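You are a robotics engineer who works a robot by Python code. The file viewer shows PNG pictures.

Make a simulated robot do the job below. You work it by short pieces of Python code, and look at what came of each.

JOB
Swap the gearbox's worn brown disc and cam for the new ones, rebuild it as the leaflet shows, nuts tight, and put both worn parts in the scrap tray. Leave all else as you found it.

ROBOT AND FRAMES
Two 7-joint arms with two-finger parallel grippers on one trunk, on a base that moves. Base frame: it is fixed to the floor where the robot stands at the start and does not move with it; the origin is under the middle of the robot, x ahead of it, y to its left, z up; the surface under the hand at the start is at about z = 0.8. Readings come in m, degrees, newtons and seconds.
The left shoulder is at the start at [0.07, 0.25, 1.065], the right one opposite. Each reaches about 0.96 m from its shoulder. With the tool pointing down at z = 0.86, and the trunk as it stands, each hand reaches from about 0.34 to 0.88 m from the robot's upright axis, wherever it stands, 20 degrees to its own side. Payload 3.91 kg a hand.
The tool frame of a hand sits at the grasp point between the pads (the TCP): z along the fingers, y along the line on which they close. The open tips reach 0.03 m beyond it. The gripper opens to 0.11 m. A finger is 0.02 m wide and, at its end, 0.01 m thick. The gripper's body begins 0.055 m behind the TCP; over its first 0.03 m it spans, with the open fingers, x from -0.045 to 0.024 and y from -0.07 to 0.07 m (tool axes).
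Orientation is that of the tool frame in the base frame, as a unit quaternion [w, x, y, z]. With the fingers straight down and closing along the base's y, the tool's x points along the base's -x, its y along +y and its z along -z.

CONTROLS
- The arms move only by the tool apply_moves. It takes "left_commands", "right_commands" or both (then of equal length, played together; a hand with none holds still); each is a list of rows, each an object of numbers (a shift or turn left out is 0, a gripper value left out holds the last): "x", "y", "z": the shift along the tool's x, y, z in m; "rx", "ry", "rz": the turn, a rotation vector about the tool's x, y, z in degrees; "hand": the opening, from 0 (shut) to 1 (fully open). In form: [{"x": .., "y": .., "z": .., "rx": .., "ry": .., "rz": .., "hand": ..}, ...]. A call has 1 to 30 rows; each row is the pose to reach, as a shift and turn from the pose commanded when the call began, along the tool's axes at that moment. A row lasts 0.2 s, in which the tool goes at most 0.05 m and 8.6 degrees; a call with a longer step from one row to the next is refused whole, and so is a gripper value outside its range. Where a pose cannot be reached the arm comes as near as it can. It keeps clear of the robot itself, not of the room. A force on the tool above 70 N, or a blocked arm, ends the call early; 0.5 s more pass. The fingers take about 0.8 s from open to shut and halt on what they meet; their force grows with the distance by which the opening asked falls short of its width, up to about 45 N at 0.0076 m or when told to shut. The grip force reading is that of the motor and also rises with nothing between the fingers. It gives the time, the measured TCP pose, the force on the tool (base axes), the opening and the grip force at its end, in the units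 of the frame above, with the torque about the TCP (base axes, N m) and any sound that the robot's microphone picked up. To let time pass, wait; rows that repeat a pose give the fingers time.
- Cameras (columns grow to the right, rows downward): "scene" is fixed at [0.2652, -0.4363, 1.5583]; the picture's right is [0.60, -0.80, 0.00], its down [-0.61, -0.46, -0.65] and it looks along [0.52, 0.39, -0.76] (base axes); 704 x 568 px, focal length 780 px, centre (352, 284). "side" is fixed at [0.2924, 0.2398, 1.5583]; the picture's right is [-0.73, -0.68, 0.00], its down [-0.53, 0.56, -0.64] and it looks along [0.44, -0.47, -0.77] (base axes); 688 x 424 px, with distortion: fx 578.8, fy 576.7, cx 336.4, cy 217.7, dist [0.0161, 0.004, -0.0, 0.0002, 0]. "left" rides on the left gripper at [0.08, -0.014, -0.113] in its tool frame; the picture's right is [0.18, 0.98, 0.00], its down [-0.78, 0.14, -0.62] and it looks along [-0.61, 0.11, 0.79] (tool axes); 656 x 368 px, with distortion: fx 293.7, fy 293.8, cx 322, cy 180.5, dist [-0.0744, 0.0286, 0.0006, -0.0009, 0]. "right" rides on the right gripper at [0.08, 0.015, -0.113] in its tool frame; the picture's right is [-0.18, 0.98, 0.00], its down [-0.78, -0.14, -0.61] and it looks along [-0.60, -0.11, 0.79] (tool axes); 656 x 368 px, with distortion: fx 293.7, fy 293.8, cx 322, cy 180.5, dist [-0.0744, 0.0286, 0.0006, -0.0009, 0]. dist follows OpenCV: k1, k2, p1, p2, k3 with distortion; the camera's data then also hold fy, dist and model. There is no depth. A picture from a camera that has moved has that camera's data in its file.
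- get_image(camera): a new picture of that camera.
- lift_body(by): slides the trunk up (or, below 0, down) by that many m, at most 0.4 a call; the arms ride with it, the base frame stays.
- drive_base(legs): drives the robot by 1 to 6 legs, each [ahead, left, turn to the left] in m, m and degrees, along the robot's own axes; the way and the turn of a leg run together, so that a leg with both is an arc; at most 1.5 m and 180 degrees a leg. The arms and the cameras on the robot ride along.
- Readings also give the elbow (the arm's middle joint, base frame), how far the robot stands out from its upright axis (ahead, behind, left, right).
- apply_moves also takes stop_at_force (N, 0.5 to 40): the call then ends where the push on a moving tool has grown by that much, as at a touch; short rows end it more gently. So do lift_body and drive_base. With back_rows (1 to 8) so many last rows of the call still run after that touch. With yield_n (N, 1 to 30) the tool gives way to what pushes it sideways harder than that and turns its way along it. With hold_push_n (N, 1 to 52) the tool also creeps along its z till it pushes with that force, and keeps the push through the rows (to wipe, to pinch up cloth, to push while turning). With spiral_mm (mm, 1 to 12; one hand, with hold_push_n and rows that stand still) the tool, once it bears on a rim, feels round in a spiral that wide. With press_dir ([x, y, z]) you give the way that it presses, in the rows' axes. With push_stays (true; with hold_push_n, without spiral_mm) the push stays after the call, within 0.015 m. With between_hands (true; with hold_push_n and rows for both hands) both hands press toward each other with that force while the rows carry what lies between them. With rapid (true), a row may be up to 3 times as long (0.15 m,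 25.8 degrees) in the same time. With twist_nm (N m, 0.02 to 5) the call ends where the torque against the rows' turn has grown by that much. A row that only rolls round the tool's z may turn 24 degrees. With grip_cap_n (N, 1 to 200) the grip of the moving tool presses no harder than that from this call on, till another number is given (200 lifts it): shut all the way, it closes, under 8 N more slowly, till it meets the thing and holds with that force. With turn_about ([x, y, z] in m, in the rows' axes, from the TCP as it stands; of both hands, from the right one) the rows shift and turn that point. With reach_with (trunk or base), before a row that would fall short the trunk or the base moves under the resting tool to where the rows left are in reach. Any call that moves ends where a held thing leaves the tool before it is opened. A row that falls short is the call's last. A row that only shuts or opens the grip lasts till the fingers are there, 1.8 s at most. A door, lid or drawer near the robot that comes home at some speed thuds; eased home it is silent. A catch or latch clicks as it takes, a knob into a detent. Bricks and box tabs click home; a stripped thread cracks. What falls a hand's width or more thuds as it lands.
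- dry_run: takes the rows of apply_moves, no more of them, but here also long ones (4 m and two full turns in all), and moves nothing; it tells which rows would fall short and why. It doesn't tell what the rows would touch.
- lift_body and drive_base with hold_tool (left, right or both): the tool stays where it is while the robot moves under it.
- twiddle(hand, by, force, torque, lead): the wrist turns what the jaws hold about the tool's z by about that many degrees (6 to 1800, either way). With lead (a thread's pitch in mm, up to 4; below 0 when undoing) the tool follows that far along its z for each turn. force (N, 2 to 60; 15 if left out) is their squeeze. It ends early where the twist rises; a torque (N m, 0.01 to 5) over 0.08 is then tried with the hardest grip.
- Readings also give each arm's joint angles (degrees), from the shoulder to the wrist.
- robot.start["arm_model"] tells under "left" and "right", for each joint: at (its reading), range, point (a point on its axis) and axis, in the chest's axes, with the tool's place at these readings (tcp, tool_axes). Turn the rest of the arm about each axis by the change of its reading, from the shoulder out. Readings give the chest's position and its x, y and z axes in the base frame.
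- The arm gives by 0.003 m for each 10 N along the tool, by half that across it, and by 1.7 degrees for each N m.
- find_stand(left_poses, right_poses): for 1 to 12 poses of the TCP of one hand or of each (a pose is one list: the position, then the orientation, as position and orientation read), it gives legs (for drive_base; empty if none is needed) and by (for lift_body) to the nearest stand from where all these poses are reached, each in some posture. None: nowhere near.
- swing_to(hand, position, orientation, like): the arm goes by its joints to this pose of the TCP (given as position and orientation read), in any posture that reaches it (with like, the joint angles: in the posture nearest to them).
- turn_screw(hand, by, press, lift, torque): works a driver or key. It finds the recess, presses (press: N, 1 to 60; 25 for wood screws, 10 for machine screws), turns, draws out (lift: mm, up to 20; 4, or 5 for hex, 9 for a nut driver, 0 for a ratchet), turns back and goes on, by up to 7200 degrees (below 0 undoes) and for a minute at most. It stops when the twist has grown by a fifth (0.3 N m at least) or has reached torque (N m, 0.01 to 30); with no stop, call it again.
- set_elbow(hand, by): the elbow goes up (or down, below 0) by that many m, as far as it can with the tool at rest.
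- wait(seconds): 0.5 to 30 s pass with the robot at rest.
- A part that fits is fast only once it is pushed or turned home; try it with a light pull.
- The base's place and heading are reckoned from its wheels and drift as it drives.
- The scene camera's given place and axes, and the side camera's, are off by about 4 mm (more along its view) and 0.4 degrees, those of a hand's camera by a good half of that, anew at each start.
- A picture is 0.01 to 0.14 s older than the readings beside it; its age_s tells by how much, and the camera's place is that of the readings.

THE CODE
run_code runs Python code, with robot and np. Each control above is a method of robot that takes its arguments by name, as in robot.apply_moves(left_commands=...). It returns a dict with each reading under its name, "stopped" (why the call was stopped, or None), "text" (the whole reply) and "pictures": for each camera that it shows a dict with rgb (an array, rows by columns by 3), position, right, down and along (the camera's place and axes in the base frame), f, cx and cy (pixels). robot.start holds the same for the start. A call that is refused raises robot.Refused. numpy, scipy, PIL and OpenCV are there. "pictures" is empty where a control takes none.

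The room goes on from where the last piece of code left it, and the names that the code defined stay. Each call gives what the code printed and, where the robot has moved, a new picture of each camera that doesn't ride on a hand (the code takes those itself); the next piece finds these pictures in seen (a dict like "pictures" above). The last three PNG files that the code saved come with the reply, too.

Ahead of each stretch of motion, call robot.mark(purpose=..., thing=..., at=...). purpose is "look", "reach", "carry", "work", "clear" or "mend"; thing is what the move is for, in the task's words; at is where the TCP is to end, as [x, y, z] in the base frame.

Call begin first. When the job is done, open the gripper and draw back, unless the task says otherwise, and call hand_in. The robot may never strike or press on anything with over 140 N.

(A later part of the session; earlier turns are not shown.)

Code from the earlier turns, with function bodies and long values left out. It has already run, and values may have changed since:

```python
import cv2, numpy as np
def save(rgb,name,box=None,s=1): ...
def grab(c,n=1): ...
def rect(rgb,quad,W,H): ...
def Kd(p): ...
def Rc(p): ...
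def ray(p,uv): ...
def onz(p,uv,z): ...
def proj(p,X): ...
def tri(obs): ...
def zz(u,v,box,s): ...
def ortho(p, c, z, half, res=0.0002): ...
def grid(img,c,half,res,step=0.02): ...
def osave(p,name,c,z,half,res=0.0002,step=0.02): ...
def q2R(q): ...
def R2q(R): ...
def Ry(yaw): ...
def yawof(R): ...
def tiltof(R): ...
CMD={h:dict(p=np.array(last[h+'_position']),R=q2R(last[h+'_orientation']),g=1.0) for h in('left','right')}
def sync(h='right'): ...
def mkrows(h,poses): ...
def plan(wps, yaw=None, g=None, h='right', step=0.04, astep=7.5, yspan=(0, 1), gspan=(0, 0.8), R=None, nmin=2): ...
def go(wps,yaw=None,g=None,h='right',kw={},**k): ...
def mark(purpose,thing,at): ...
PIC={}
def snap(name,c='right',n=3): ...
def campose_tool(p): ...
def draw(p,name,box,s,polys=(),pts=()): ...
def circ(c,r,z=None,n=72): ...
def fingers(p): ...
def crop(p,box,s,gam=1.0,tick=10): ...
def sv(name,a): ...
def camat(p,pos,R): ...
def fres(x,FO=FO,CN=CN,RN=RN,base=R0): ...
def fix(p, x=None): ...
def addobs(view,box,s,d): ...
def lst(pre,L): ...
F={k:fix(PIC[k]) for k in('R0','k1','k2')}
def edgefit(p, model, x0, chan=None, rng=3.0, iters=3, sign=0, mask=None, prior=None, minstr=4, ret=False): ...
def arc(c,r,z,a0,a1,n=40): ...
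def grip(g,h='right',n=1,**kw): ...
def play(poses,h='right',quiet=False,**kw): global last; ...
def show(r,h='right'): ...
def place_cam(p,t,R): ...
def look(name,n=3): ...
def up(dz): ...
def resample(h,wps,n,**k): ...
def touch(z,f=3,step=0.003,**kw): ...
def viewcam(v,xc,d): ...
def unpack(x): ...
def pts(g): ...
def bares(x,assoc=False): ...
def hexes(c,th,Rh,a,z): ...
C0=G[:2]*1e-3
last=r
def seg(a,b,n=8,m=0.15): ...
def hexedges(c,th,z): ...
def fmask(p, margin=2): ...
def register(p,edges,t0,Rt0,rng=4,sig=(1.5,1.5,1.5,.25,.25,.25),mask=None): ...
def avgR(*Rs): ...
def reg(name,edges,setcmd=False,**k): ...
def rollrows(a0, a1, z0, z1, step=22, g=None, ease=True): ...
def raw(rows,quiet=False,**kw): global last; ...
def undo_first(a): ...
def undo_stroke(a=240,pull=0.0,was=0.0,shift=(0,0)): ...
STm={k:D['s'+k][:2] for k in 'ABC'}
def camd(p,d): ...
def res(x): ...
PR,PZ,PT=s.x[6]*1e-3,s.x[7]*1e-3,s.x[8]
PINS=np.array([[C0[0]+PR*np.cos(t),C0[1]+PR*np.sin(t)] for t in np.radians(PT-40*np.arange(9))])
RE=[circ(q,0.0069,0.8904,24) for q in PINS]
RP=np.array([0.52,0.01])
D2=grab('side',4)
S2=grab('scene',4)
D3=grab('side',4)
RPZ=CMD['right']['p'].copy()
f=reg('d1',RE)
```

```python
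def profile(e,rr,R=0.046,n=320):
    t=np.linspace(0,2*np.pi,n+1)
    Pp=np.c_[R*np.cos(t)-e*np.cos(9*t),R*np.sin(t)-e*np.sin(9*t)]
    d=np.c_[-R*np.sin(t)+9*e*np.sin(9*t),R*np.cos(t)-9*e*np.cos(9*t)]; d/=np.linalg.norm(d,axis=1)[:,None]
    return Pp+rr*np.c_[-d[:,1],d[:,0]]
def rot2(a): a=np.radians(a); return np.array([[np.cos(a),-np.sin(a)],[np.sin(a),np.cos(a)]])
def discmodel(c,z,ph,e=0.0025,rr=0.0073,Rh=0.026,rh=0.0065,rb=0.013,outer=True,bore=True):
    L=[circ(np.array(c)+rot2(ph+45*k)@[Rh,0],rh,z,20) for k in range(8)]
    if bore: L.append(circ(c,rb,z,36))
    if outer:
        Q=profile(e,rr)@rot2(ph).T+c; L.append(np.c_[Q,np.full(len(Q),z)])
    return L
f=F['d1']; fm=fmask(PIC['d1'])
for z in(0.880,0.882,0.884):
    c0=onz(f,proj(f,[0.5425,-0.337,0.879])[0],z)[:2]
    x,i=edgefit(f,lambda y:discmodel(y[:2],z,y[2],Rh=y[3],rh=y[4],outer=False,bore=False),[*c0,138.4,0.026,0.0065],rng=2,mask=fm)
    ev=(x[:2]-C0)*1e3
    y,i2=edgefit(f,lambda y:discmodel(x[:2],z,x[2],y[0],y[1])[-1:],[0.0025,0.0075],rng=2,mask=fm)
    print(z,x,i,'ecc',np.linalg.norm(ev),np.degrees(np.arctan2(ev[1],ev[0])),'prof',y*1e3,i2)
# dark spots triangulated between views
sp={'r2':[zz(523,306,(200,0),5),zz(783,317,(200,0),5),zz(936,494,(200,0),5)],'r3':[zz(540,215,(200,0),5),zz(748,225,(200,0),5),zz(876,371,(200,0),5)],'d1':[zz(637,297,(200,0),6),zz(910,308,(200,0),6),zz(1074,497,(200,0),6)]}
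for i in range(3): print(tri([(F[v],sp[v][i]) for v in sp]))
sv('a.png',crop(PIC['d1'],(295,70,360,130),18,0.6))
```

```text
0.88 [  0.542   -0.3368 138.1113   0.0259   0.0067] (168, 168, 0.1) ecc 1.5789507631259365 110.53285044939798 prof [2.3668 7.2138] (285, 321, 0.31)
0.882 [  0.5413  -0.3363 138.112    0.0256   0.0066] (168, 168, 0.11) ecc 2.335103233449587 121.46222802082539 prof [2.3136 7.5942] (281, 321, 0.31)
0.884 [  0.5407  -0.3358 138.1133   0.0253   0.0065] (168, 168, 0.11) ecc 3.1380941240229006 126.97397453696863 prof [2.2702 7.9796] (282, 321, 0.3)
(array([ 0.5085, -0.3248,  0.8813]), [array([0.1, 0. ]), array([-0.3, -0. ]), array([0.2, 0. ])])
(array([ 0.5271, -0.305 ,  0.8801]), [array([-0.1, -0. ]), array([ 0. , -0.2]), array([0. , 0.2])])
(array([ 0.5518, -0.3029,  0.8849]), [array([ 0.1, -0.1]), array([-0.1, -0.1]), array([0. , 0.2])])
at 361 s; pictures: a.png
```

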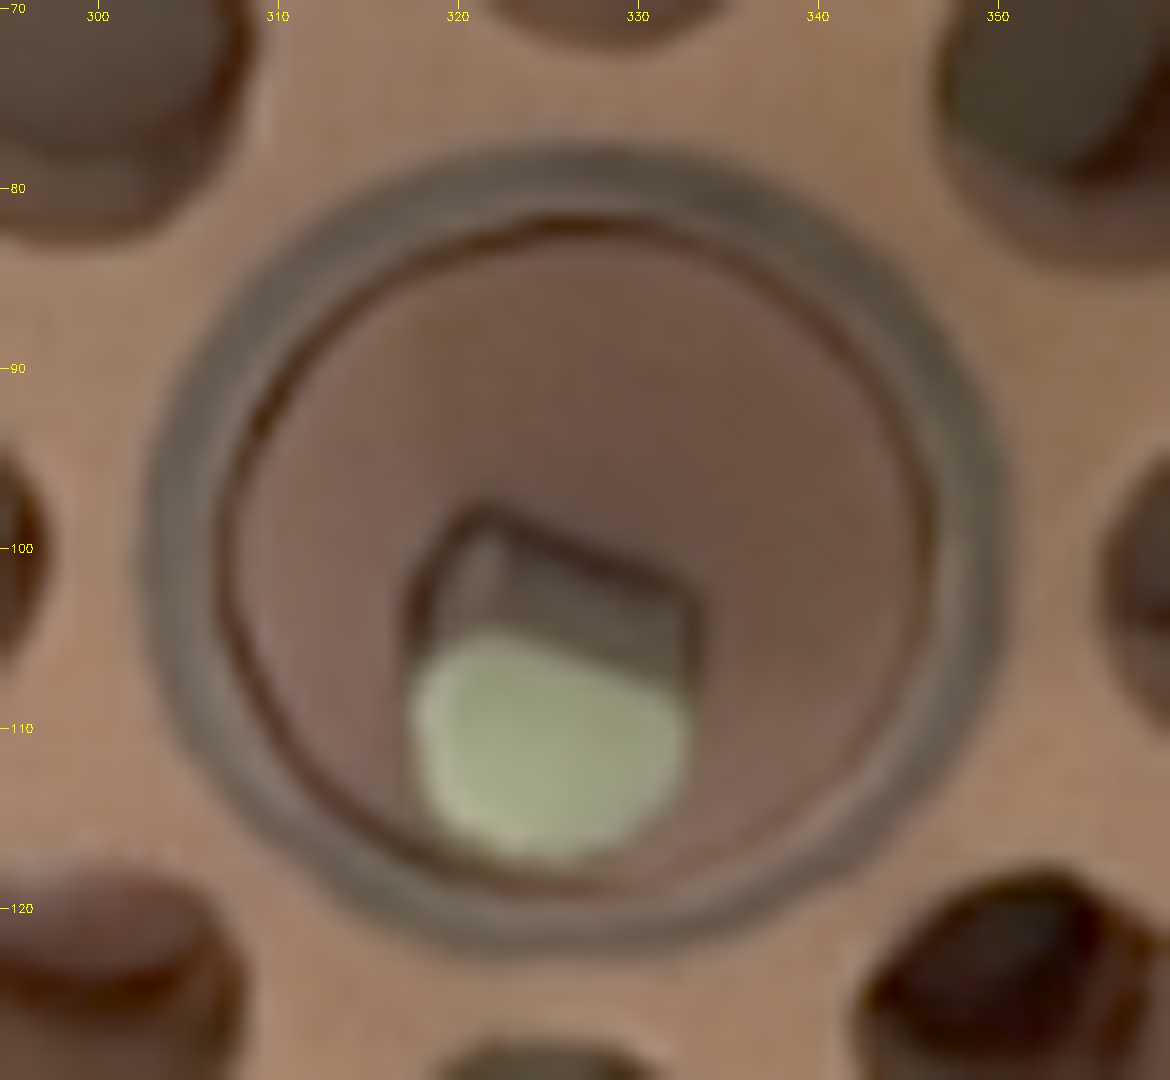

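```python
DZ=0.882; DPH=138.11; DC=np.array([0.5413,-0.3363])
PROF=profile(0.0024,0.0075,n=1440)@rot2(DPH).T+DC
PANG=(PT-40*np.arange(9))%360
def rectdist(P,u0,u1,v0,v1):
    du=np.maximum(np.maximum(u0-P[:,0],P[:,0]-u1),0); dv=np.maximum(np.maximum(v0-P[:,1],P[:,1]-v1),0); return np.hypot(du,dv)
POSTS=np.array([STm[k] for k in 'ABC'])
def grasp(al,s,op=0.002):
    M=rot2(-al); Q=(PROF-DC)@M.T; Pn=(PINS-DC)@M.T; Po=(POSTS-DC)@M.T
    m=np.abs(Q[:,1]-s)<=0.0098; q=Q[m]; a=q[q[:,0].argmax()]; b_=q[q[:,0].argmin()]
    d=np.minimum(rectdist(Pn,a[0],a[0]+0.01+op,s-.01,s+.01),rectdist(Pn,b_[0]-0.01-op,b_[0],s-.01,s+.01))
    dp=np.minimum(rectdist(Po,a[0],a[0]+0.018+op,s-.01,s+.01),rectdist(Po,b_[0]-0.018-op,b_[0],s-.01,s+.01)).min()-0.0025
    return a,b_,d,dp
out=[]
for al in np.arange(0,180,1.0):
    for s_ in np.arange(-0.02,0.0201,0.0005):
        a,b_,d,dp=grasp(al,s_); ds=np.sort(d)
        row=[al,s_*1e3,(a[0]-b_[0])*1e3,a[1]*1e3,b_[1]*1e3,dp*1e3]+[min(ds[0]-0.0024,ds[k]-0.007,dp)*1e3 for k in(0,1,2,3,4)]
        out.append(row)
out=np.array(out)
for k in(1,2,3,4):
    o=out[np.argsort(-out[:,6+k])]; seen_=[]
    print('remove',k)
    for r_ in o:
        if all(abs((r_[0]-q[0]+90)%180-90)>8 for q in seen_):
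            seen_.append(r_); a,b_,d,dp=grasp(r_[0],r_[1]*1e-3); print('  al %.0f s %.1f w %.1f contacts v %.1f %.1f post %.1f clear %.2f'%(*r_[:6],r_[6+k]),'rollers',PANG[np.argsort(d)[:k]].round())
        if len(seen_)>=7: break
```

```text
remove 1
  al 3 s 20.0 w 77.3 contacts v 11.3 11.2 post 24.4 clear -0.70 rollers [16.]
  al 128 s -9.5 w 78.7 contacts v -6.3 0.2 post 6.6 clear -1.04 rollers [336.]
  al 168 s -8.0 w 81.1 contacts v -3.8 1.8 post 27.8 clear -1.10 rollers [16.]
  al 104 s 8.5 w 79.6 contacts v 5.9 -1.3 post 28.0 clear -1.20 rollers [256.]
  al 83 s 20.0 w 75.8 contacts v 15.9 10.3 post 18.6 clear -1.29 rollers [96.]
  al 148 s 7.0 w 79.7 contacts v 6.5 -2.7 post 4.4 clear -1.32 rollers [336.]
  al 65 s 6.5 w 81.5 contacts v 2.9 -2.9 post 0.1 clear -1.36 rollers [216.]
remove 2
  al 6 s 20.0 w 77.2 contacts v 10.3 12.6 post 21.4 clear 1.58 rollers [176.  16.]
  al 86 s 20.0 w 76.6 contacts v 14.6 10.3 post 21.4 clear 0.84 rollers [256.  96.]
  al 103 s 7.0 w 79.7 contacts v 6.5 -2.7 post 25.5 clear 0.83 rollers [256.  96.]
  al 143 s 8.5 w 77.1 contacts v 8.9 13.6 post 7.4 clear 0.78 rollers [296. 136.]
  al 26 s 7.5 w 81.8 contacts v -0.3 0.3 post 1.1 clear 0.64 rollers [ 56. 176.]
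  al 46 s -7.5 w 77.3 contacts v -10.3 -12.2 post 25.3 clear 0.58 rollers [ 56. 216.]
  al 126 s -5.0 w 80.8 contacts v -5.3 4.7 post 4.4 clear 0.56 rollers [136. 296.]
remove 3
  al 6 s 20.0 w 77.2 contacts v 10.3 12.6 post 21.4 clear 1.58 rollers [176.  16.  56.]
  al 108 s 8.0 w 81.1 contacts v 3.8 -1.8 post 26.7 clear 1.26 rollers [136. 296. 256.]
  al 124 s -9.0 w 80.6 contacts v -4.4 0.7 post 4.3 clear 1.24 rollers [ 96. 336. 296.]
  al 165 s -8.0 w 81.6 contacts v -2.2 1.7 post 29.4 clear 1.20 rollers [136.  16. 336.]
  al 148 s 9.5 w 78.6 contacts v 6.5 -0.2 post 5.5 clear 0.99 rollers [176. 336. 296.]
  al 25 s 7.0 w 81.8 contacts v 0.3 -0.3 post 1.3 clear 0.86 rollers [176.  56.  16.]
  al 86 s 20.0 w 76.6 contacts v 14.6 10.3 post 21.4 clear 0.84 rollers [256.  96. 216.]
remove 4
  al 106 s 7.0 w 80.8 contacts v 4.9 -2.7 post 27.8 clear 3.03 rollers [296. 256.  96. 136.]
  al 146 s 8.5 w 78.1 contacts v 7.4 -1.2 post 6.3 clear 2.91 rollers [336. 296. 136. 176.]
  al 125 s -8.0 w 80.6 contacts v -4.7 1.7 post 4.5 clear 2.73 rollers [ 96. 336. 296. 136.]
  al 166 s -6.0 w 81.5 contacts v -2.8 2.8 post 27.8 clear 2.73 rollers [ 16. 176. 336. 136.]
  al 46 s -10.0 w 77.3 contacts v -10.3 -12.2 post 27.8 clear 2.68 rollers [256.  16.  56. 216.]
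  al 6 s -9.0 w 77.2 contacts v -12.6 -10.0 post 2.2 clear 2.17 rollers [ 16. 176. 216. 336.]
  al 24 s 5.5 w 81.8 contacts v 0.8 -0.8 post 1.4 clear 1.43 rollers [176.  16.  56. 216.]
at 361 s; pictures: none, as the robot has not moved
```

```python
print(PANG.round(1))
for al in(0,3,6,9):
    for s_ in(14,16,17,18,19,20,21):
        a,b_,d,dp=grasp(al,s_*1e-3,0.0015); o=np.argsort(d)[:5]
        print(al,s_,'w %.1f contacts %.1f %.1f'%((a[0]-b_[0])*1e3,a[1]*1e3,b_[1]*1e3),[(int(PANG[i].round()),round(d[i]*1e3,1)) for i in o])
best=[]
for al in np.arange(0,180,1.0):
    for s_ in np.arange(-0.024,0.0241,0.0005):
        a,b_,d,dp=grasp(al,s_,0.0015); ds=np.sort(d)
        if max(abs(a[1]-s_),abs(b_[1]-s_))>0.0078 or abs(a[1]-b_[1])>0.005: continue
        best.append([al,s_*1e3,a[1]*1e3,b_[1]*1e3]+[min(ds[0]-0.0024,ds[k]-0.007,dp)*1e3 for k in(2,3,4)])
best=np.array(best)
for k in range(3): print(k+2,best[np.argsort(-best[:,4+k])[:6]])
```

```text
[135.8  95.8  55.8  15.8 335.8 295.8 255.8 215.8 175.8]
0 14 w 77.2 contacts 12.7 9.8 [(16, np.float64(0.0)), (176, np.float64(2.6)), (136, np.float64(9.7)), (56, np.float64(16.2)), (336, np.float64(24.8))]
0 16 w 77.2 contacts 12.7 9.8 [(16, np.float64(0.0)), (176, np.float64(4.6)), (136, np.float64(8.6)), (56, np.float64(14.8)), (336, np.float64(26.8))]
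0 17 w 77.2 contacts 12.7 9.8 [(16, np.float64(0.0)), (176, np.float64(5.6)), (136, np.float64(8.2)), (56, np.float64(14.1)), (336, np.float64(27.8))]
0 18 w 77.2 contacts 12.7 9.8 [(16, np.float64(0.0)), (176, np.float64(6.6)), (136, np.float64(7.9)), (56, np.float64(13.5)), (336, np.float64(28.8))]
0 19 w 77.2 contacts 12.7 9.8 [(16, np.float64(0.0)), (176, np.float64(7.6)), (136, np.float64(7.7)), (56, np.float64(12.9)), (336, np.float64(29.8))]
0 20 w 77.2 contacts 12.7 10.3 [(16, np.float64(0.0)), (136, np.float64(7.6)), (176, np.float64(8.6)), (56, np.float64(12.4)), (336, np.float64(30.8))]
0 21 w 77.1 contacts 12.7 11.3 [(16, np.float64(0.5)), (136, np.float64(7.5)), (176, np.float64(9.6)), (56, np.float64(12.0)), (336, np.float64(31.8))]
3 14 w 77.3 contacts 11.3 11.2 [(16, np.float64(0.0)), (176, np.float64(0.3)), (136, np.float64(11.5)), (56, np.float64(14.3)), (336, np.float64(27.1))]
3 16 w 77.3 contacts 11.3 11.2 [(16, np.float64(0.0)), (176, np.float64(2.3)), (136, np.float64(10.3)), (56, np.float64(12.9)), (336, np.float64(29.1))]
3 17 w 77.3 contacts 11.3 11.2 [(16, np.float64(0.0)), (176, np.float64(3.3)), (136, np.float64(9.8)), (56, np.float64(12.3)), (336, np.float64(30.1))]
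3 18 w 77.3 contacts 11.3 11.2 [(16, np.float64(0.0)), (176, np.float64(4.3)), (136, np.float64(9.4)), (56, np.float64(11.7)), (336, np.float64(31.1))]
3 19 w 77.3 contacts 11.3 11.2 [(16, np.float64(0.9)), (176, np.float64(5.3)), (136, np.float64(9.0)), (56, np.float64(11.2)), (336, np.float64(32.1))]
3 20 w 77.3 contacts 11.3 11.2 [(16, np.float64(1.9)), (176, np.float64(6.3)), (136, np.float64(8.8)), (56, np.float64(10.7)), (336, np.float64(33.1))]
3 21 w 77.3 contacts 11.3 11.4 [(16, np.float64(2.9)), (176, np.float64(7.3)), (136, np.float64(8.7)), (56, np.float64(10.3)), (336, np.float64(34.1))]
6 14 w 77.2 contacts 10.0 12.6 [(16, np.float64(0.0)), (176, np.float64(0.0)), (56, np.float64(12.3)), (136, np.float64(13.4)), (216, np.float64(28.9))]
6 16 w 77.2 contacts 10.0 12.6 [(176, np.float64(0.0)), (16, np.float64(0.4)), (56, np.float64(11.0)), (136, np.float64(12.1)), (216, np.float64(30.9))]
6 17 w 77.2 contacts 10.0 12.6 [(176, np.float64(1.0)), (16, np.float64(1.4)), (56, np.float64(10.4)), (136, np.float64(11.5)), (216, np.float64(31.9))]
6 18 w 77.2 contacts 10.0 12.6 [(176, np.float64(2.0)), (16, np.float64(2.4)), (56, np.float64(9.8)), (136, np.float64(11.0)), (216, np.float64(32.9))]
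6 19 w 77.2 contacts 10.0 12.6 [(176, np.float64(3.0)), (16, np.float64(3.4)), (56, np.float64(9.4)), (136, np.float64(10.6)), (216, np.float64(33.9))]
6 20 w 77.2 contacts 10.3 12.6 [(176, np.float64(4.0)), (16, np.float64(4.4)), (56, np.float64(9.0)), (136, np.float64(10.2)), (216, np.float64(34.9))]
6 21 w 77.2 contacts 11.3 12.6 [(176, np.float64(5.0)), (16, np.float64(5.4)), (56, np.float64(8.6)), (136, np.float64(10.0)), (216, np.float64(35.9))]
9 14 w 77.0 contacts 8.4 14.1 [(176, np.float64(0.0)), (16, np.float64(0.8)), (56, np.float64(10.3)), (136, np.float64(15.1)), (216, np.float64(26.9))]
9 16 w 77.0 contacts 8.4 14.1 [(176, np.float64(0.0)), (16, np.float64(2.8)), (56, np.float64(9.0)), (136, np.float64(13.8)), (216, np.float64(28.9))]
9 17 w 77.0 contacts 8.4 14.1 [(176, np.float64(0.0)), (16, np.float64(3.8)), (56, np.float64(8.5)), (136, np.float64(13.2)), (216, np.float64(29.9))]
9 18 w 77.0 contacts 8.4 14.1 [(176, np.float64(0.0)), (16, np.float64(4.8)), (56, np.float64(8.0)), (136, np.float64(12.7)), (216, np.float64(30.9))]
9 19 w 77.0 contacts 9.3 14.1 [(176, np.float64(0.7)), (16, np.float64(5.8)), (56, np.float64(7.6)), (136, np.float64(12.2)), (216, np.float64(31.9))]
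9 20 w 76.9 contacts 10.3 14.1 [(176, np.float64(1.7)), (16, np.float64(6.8)), (56, np.float64(7.3)), (136, np.float64(11.7)), (216, np.float64(32.9))]
9 21 w 76.6 contacts 11.3 14.1 [(176, np.float64(2.7)), (56, np.float64(6.9)), (16, np.float64(7.8)), (136, np.float64(11.4)), (216, np.float64(33.9))]
2 [[143.       8.5      8.926   13.5733   0.7839   0.8524   0.9551]
 [ 66.       3.5      2.3964  -2.3964   0.6414   0.6744   0.7617]
 [ 26.       7.5     -0.2784   0.2784   0.6367   0.6367   0.6367]
 [ 46.      -7.5    -10.3314 -12.2048   0.583    0.5849   0.5849]
 [ 89.      -9.      -9.2951 -13.2161   0.5526   0.5526   0.5526]
 [  6.     -12.     -12.5657  -9.9648   0.5451   0.5451   0.5451]]
3 [[163.      -6.5     -1.1702   1.1702  -0.2077   1.0743   1.0743]
 [ 25.       7.       0.2569  -0.2569  -0.2823   0.8574   0.8574]
 [143.       8.5      8.926   13.5733   0.7839   0.8524   0.9551]
 [ 43.     -10.      -8.7742 -13.7175   0.1637   0.8137   0.9253]
 [ 27.       6.5     -0.6351   0.6351  -1.1407   0.8023   0.8535]
 [ 88.      -9.5     -8.7742 -13.7175  -0.1467   0.796    0.796 ]]
4 [[ 46.     -10.     -10.3314 -12.2048  -1.5151  -1.1494   2.683 ]
 [  6.      -9.5    -12.5657  -9.9648  -1.4849  -1.2598   2.6733]
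 [ 46.      -9.5    -10.3314 -12.2048  -1.417   -1.0953   2.5849]
 [  6.     -10.     -12.5657  -9.9648  -1.3507  -0.9849   2.5343]
 [  5.      -9.5    -12.2173 -10.3162  -1.0443  -0.8726   2.3441]
 [ 45.     -10.      -9.8142 -12.7118  -1.2155  -0.7369   2.319 ]]
at 361 s; pictures: none, as the robot has not moved
```

```python
CMD['right']['p']=F['d1']['tp']-[0,0,0.001]
RL={176:PINS[8].copy(),16:PINS[3].copy()}
mark('reach','roller',[*RL[176],0.914])
go([[0.515,-0.336,0.948],[*RL[176],0.927]],yaw=-90,g=0.22,yspan=(0,0.85),step=0.02)
f=look('o1'); f=reg('o1',RE); draw(f,'a.png',(200,0,520,230),4.5,RE+fingers(f))
```

```text
t 364.1 stop None | p [0.4974, -0.3333, 0.9256] d [ 0.6  1.6 -1.4] yaw -89.84 tilt [0.24 0.08] F [0.2, 0.2, 0.1] T [-0.02, -0.01, -0.03] open 0.024 gf 0.0 j [80.5, 65.7, -73.8, 117.7, -90.3, 98.1, -38.8]
   >> right joints allow a turn about the tool's z of: [210.0, -130.0]
o1 cam-derived minus cmd [ 1.3  1.7 -1.3] yaw -89.86 [0.33 0.1 ]
register: dev [ 0.75  0.07  1.11  0.05 -0.23  0.06] (171, 225, 0.22)
o1 registered minus cmd [1.1  0.87 0.47] yaw -89.94 tilt [0.23 0.05]
at 364 s; pictures: scene, side, a.png
```

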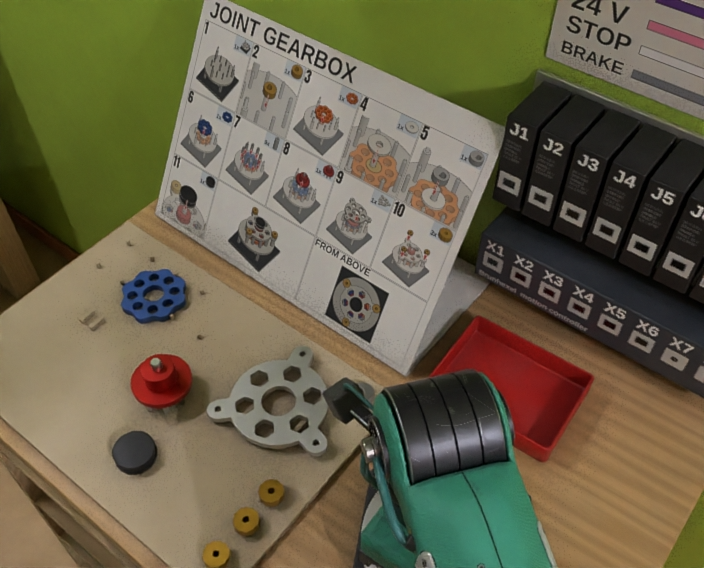

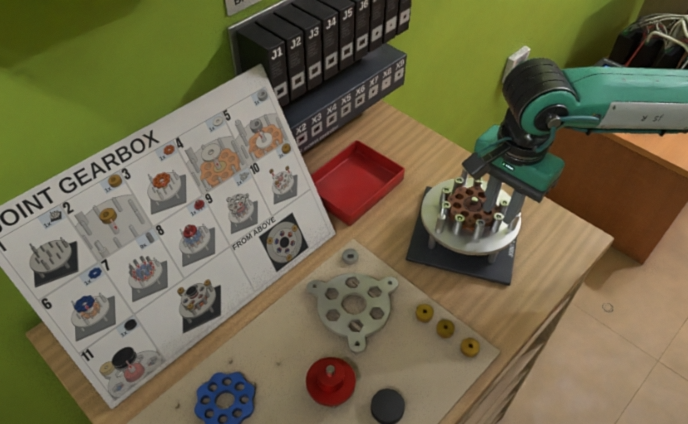

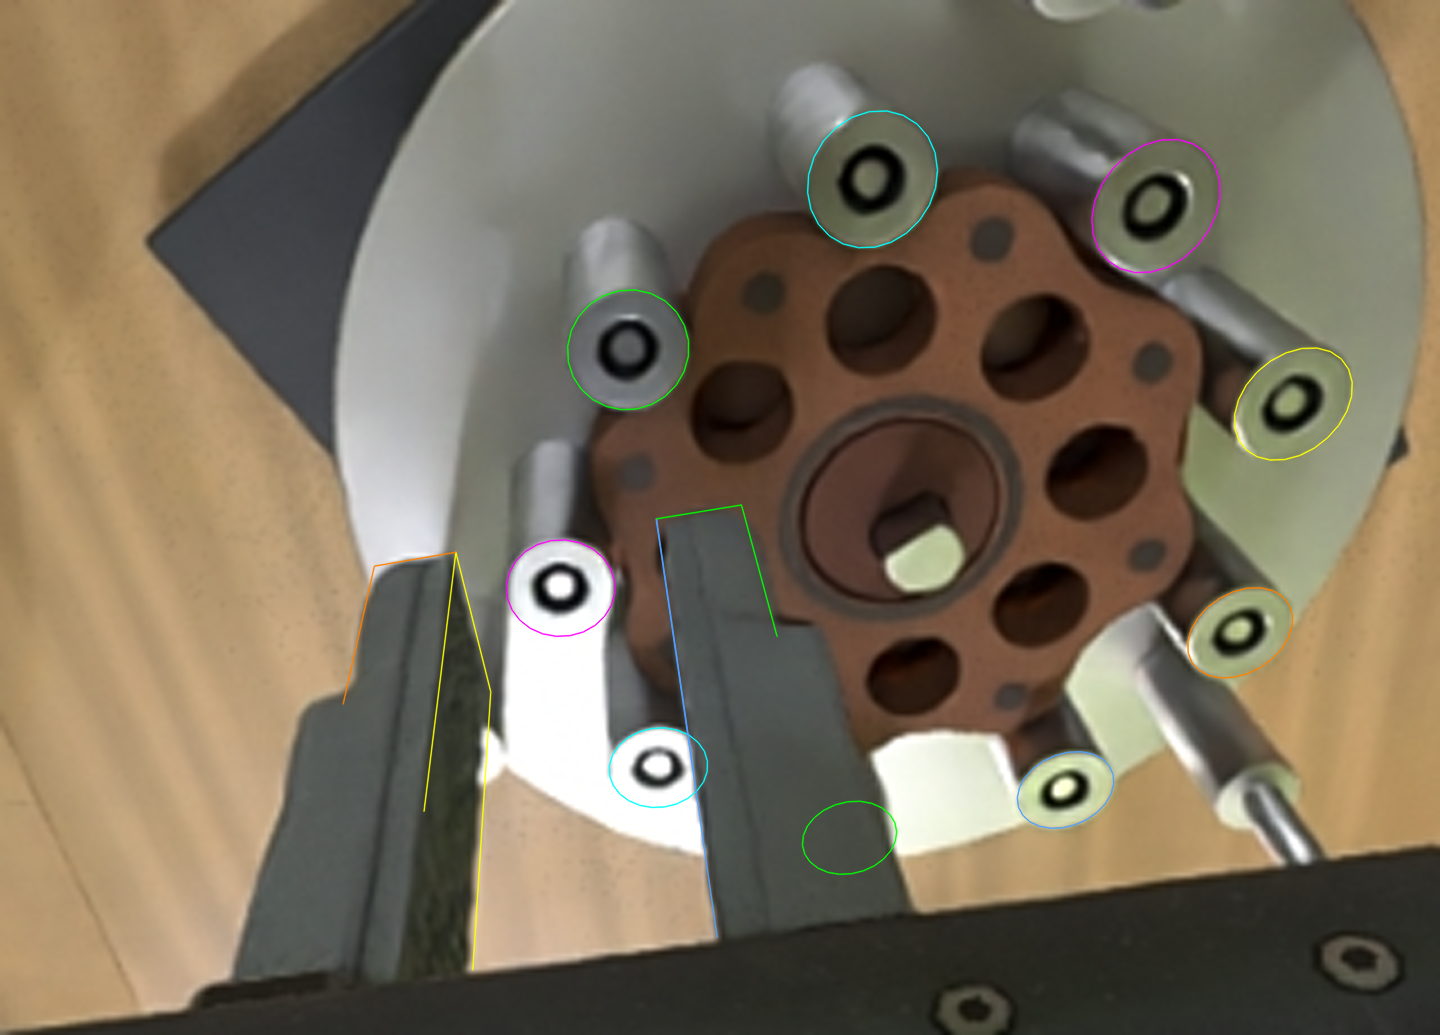

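```python
f=F['o1']; fm=fmask(PIC['o1'])
for z in(0.881,0.882,0.883):
    x,i=edgefit(f,lambda y:discmodel(y[:2],z,y[2],Rh=y[3],rh=y[4],outer=False,bore=False),[*DC,DPH,0.0256,0.0066],rng=2,mask=fm); print(z,x,i)
def recentre(name,w=0.7): CMD['right']['p']=CMD['right']['p']+w*(F[name]['tp']-PIC[name]['cp'])
recentre('o1')
r=go([[*RL[176],0.921],[*RL[176],0.914]],step=0.005,kw=dict(stop_at_force=4))
grip(0.0,grip_cap_n=20)
f=look('o2'); f=reg('o2',RE); draw(f,'a.png',(200,0,520,230),4,RE)
OP={176:np.array([0.46,-0.075]),16:np.array([0.46,-0.115])}
mark('carry','roller',[*OP[176],0.861])
r=go([up(0.035)],step=0.005,kw=dict(stop_at_force=12))
f=look('o3'); f=reg('o3',RE[:8]); draw(f,'b.png',(200,0,520,230),4)
```

```text
0.881 [  0.5415  -0.3369 138.1471   0.0257   0.0067] (119, 168, 0.1)
0.882 [  0.5413  -0.3364 138.151    0.0256   0.0066] (119, 168, 0.1)
0.883 [  0.5411  -0.3359 138.1445   0.0254   0.0066] (119, 168, 0.1)
t 365.3 stop None | p [0.4969, -0.3345, 0.913] d [ 0.1  0.4 -1. ] yaw -89.84 tilt [0.24 0.08] F [0.4, -0.3, 0.4] T [0.01, 0.02, -0.01] open 0.024 gf 0.0 j [79.1, 66.1, -74.4, 118.0, -91.5, 96.7, -39.0]
   >> right joints allow a turn about the tool's z of: [210.0, -130.0]
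t 366.8 stop None | p [0.4967, -0.3345, 0.9135] d [-0.1  0.4 -0.5] yaw -89.84 tilt [ 0.08 -0.08] F [0.5, 0.5, 0.0] T [0.0, 0.0, -0.02] open 0.0123 gf 15.9 j [79.1, 66.1, -74.4, 117.9, -91.4, 97.0, -39.1]
   >> right joints allow a turn about the tool's z of: [210.0, -130.0]
o2 cam-derived minus cmd [-0.6 -0.3 -0.6] yaw -89.79 [-0.04  0.09]
register: dev [ 0.19 -0.05  0.5   0.01 -0.03  0.02] (150, 225, 0.29)
o2 registered minus cmd [-0.3  -0.32  0.39] yaw -89.98 tilt [0.03 0.01]
t 369.1 stop None | p [0.496, -0.3331, 0.9468] d [-0.8  1.8 -2.2] yaw -89.84 tilt [ 0.08 -0.08] F [-0.5, -0.1, -0.5] T [0.0, 0.02, 0.02] open 0.0122 gf 18.3 j [82.0, 65.5, -72.1, 117.5, -88.2, 100.9, -38.6]
   >> right joints allow a turn about the tool's z of: [210.0, -130.0]
o3 cam-derived minus cmd [-0.5  0.9 -1.4] yaw -89.81 [0.09 0.01]
register: dev [ 0.31 -0.71  1.47 -0.02  0.06 -0.02] (154, 200, 0.3)
o3 registered minus cmd [-0.4  -0.1   0.53] yaw -90.02 tilt [-0.06 -0.02]
at 369 s; pictures: scene, side, a.png, b.png
```

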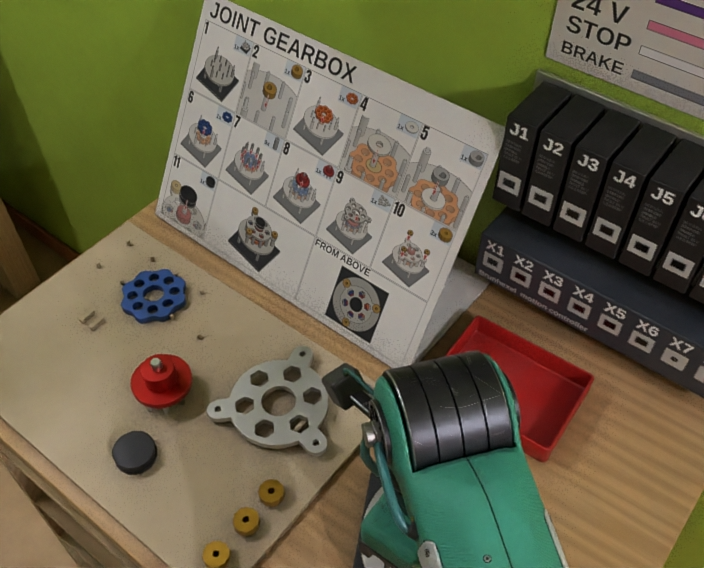

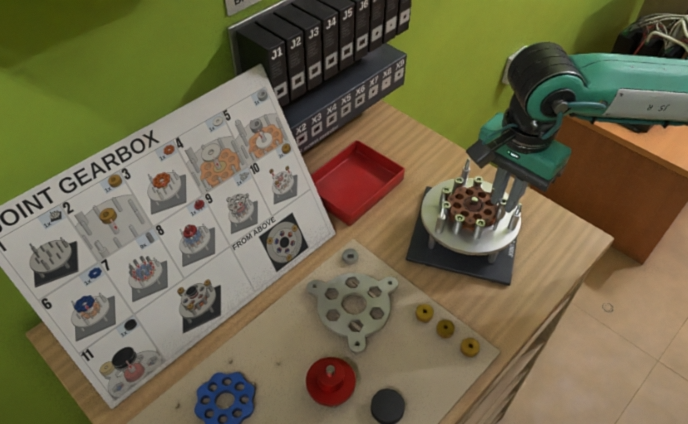

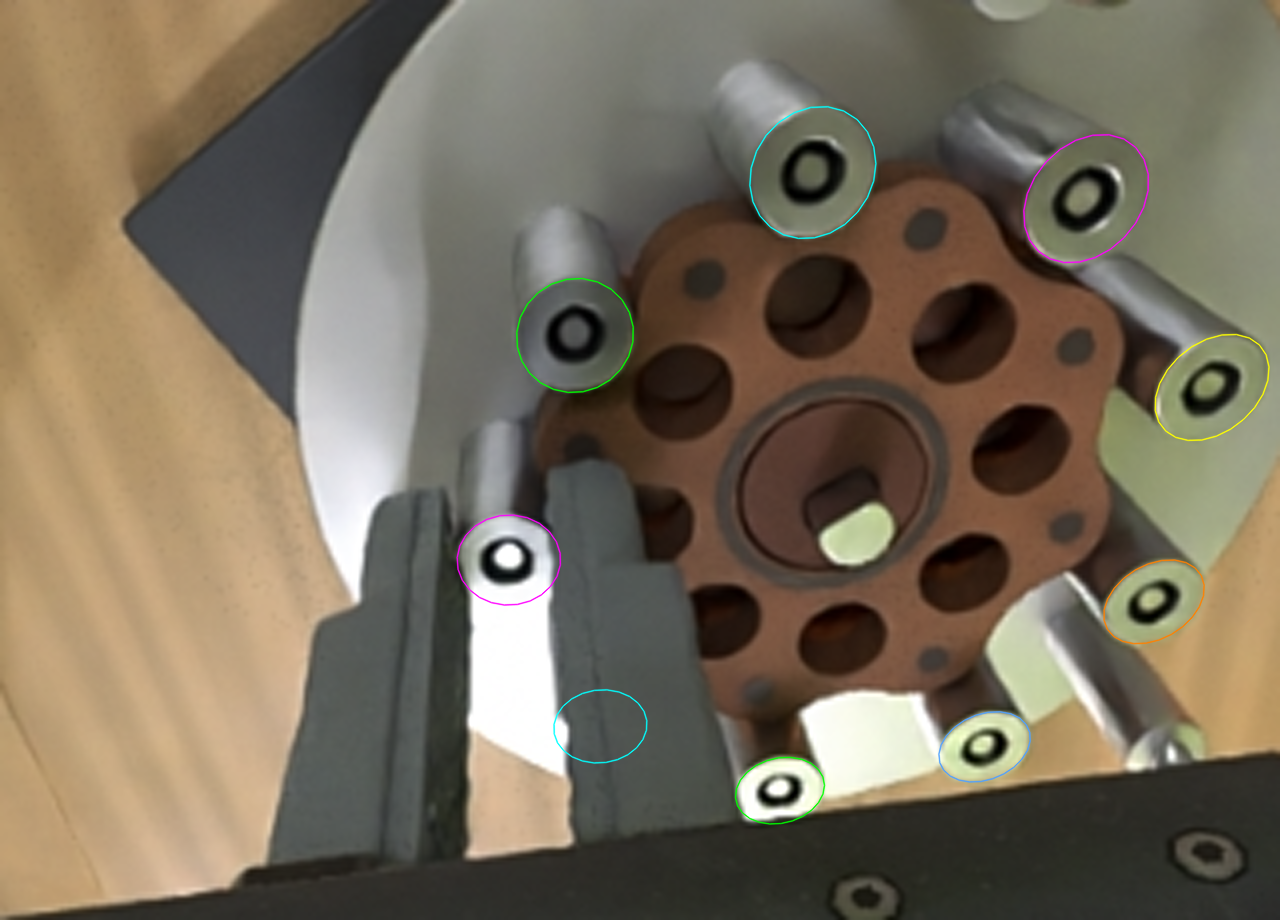

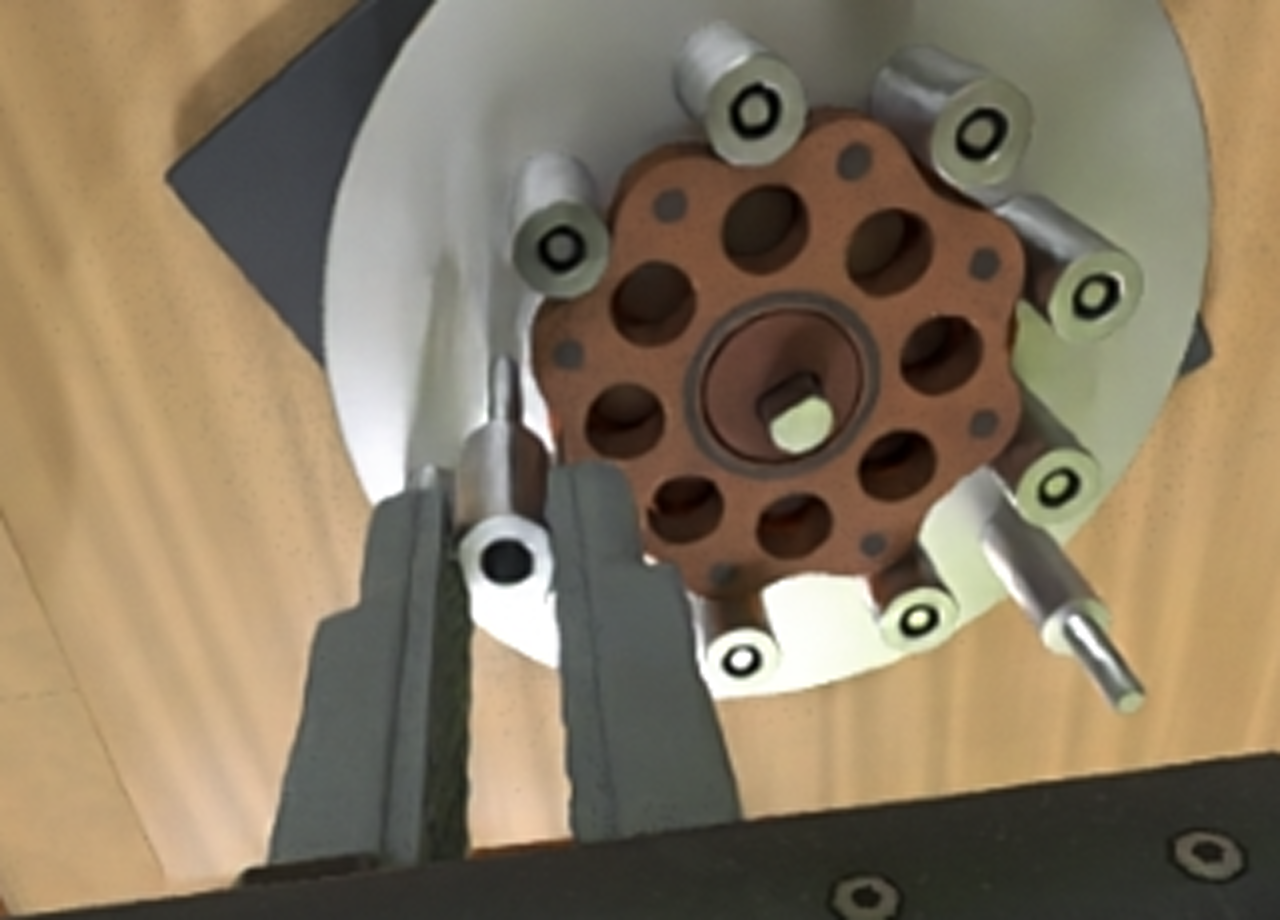

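```python
go([up(0.014),[0.485,-0.27,0.965],[0.463,-0.115,0.92],[*OP[176],0.885],[*OP[176],0.868]],step=0.04)
r=touch(0.852,f=2.5); OPZ={176:CMD['right']['p'].copy()}; print(OPZ)
f=look('o4'); draw(f,'a.png',(200,0,520,230),4)
```

```text
t 372.8 stop None | p [0.4595, -0.075, 0.8674] d [-0.5  0.  -0.6] yaw -89.84 tilt [ 0.16 -0.16] F [0.0, -0.5, -0.2] T [0.02, 0.07, 0.01] open 0.0122 gf 17.4 j [80.8, 31.7, -84.9, 119.2, -97.0, 94.1, -3.3]
   >> right joints allow a turn about the tool's z of: [180.0, -170.0]
t 374.0 stop stopped in row 3 (right hand): the force on the tool changed by as much as was asked; the commanded pose now lies on the row's line, as far along as the tool got | p [0.4593, -0.0745, 0.8626] d [-0.7  0.5 -0.8] yaw -89.84 tilt [ 0.08 -0.08] F [-0.5, 0.1, -0.9] T [0.01, 0.01, 0.03] open 0.0122 gf 18.0 j [80.4, 31.7, -85.1, 119.2, -97.5, 93.8, -3.3]
   >> right joints allow a turn about the tool's z of: [180.0, -170.0] / stopped in row 3 (right hand): the force on the tool changed by as much as was asked; the commanded pose now lies on the row's line, as far along as the tool got
{176: array([ 0.46  , -0.075 ,  0.8634])}
o4 cam-derived minus cmd [-2.1  0.6 -0.1] yaw -89.70 [ 0.05 -0.03]
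at 374 s; pictures: scene, side, a.png
```

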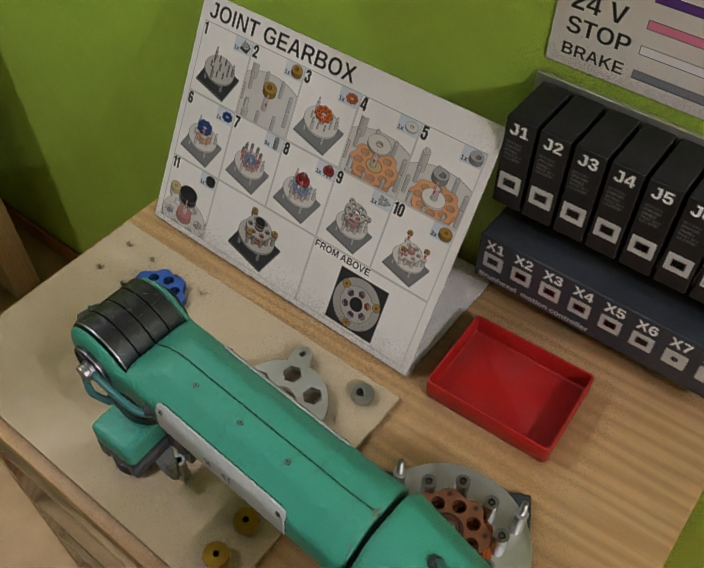

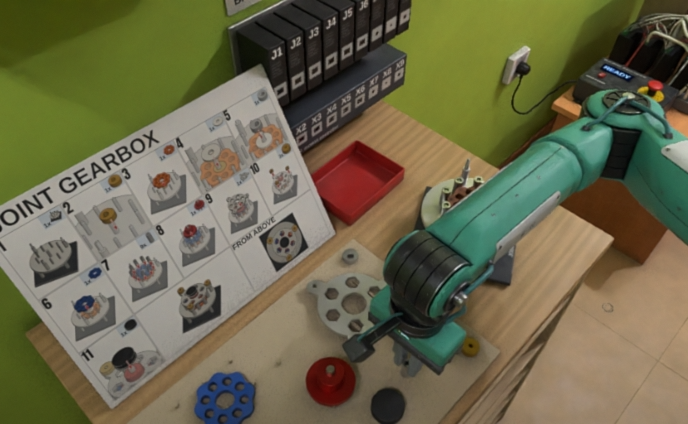

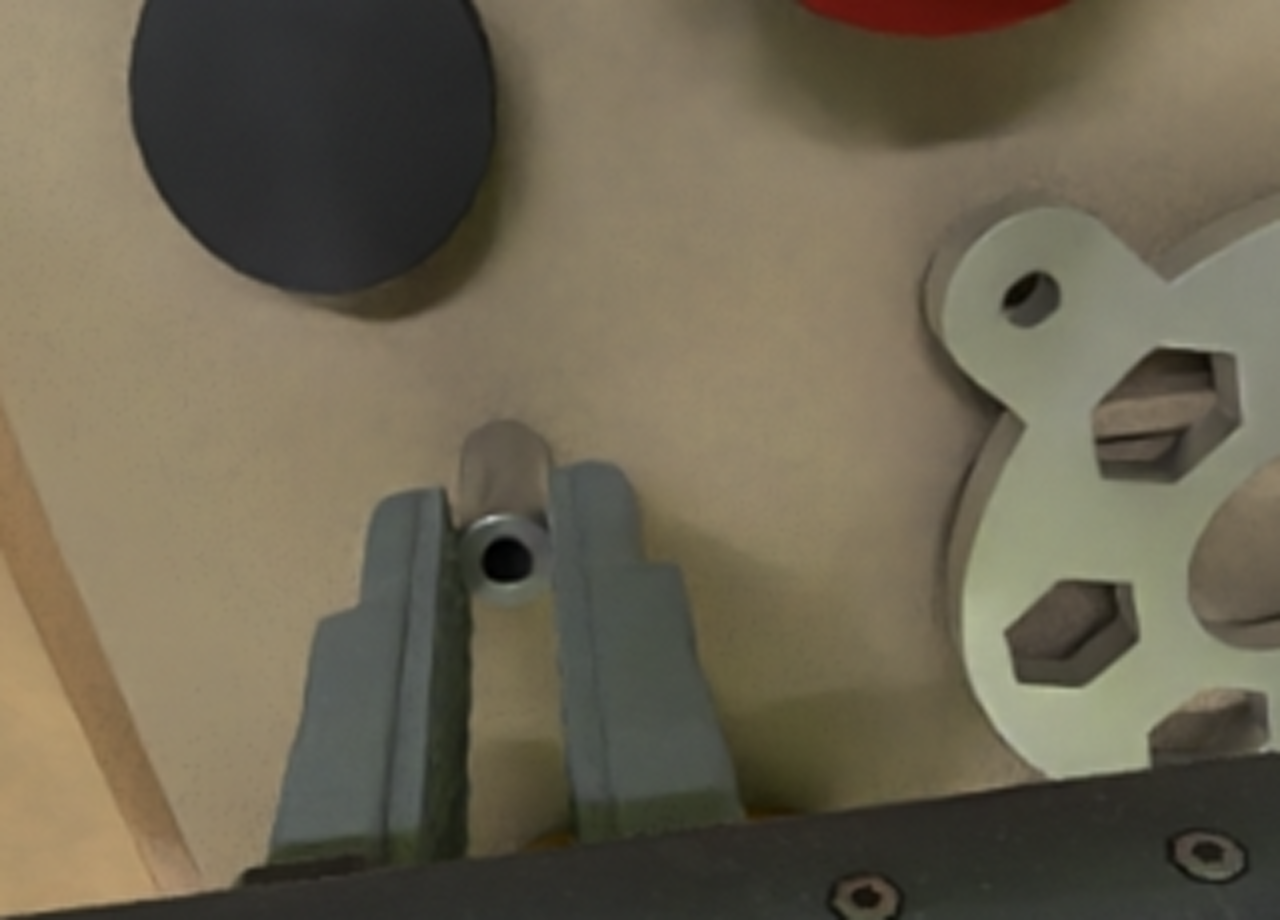

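```python
mark('clear','roller',up(0.025))
grip(0.23)
mark('reach','roller',[*RL[16],0.914])
go([up(0.028),[0.50,-0.17,0.955],[0.57,-0.30,0.965],[*RL[16],0.945],[*RL[16],0.927]],yaw=-84,g=0.22,step=0.045)
f=look('o5'); f=reg('o5',RE[:8]); draw(f,'a.png',(130,0,450,230),4.5,RE+fingers(f))
```

```text
t 374.7 stop None | p [0.4594, -0.0743, 0.8629] d [-0.6  0.7 -0.5] yaw -89.84 tilt [ 0.   -0.32] F [-1.2, 0.7, -1.1] T [0.01, 0.02, -0.01] open 0.0253 gf 0.0 j [80.4, 31.6, -85.1, 119.1, -97.4, 93.9, -3.3]
   >> right joints allow a turn about the tool's z of: [180.0, -170.0]
t 378.3 stop None | p [0.5862, -0.3244, 0.9273] d [-0.5  1.4  0.3] yaw -83.84 tilt [-0.16 -0.01] F [1.4, -0.7, -0.4] T [0.01, 0.01, 0.03] open 0.0253 gf 0.0 j [83.2, 55.7, -76.4, 101.4, -92.3, 98.4, -51.2]
   >> right joints allow a turn about the tool's z of: [220.0, -120.0]
o5 cam-derived minus cmd [-0.6  1.7  1.6] yaw -83.90 [0.05 0.09]
register: dev [ 0.16 -0.43  2.24  0.61  0.16  0.09] (139, 200, 0.29)
o5 registered minus cmd [-0.49  0.31  3.12] yaw -83.91 tilt [-0.16  0.61]
at 378 s; pictures: scene, side, a.png
```

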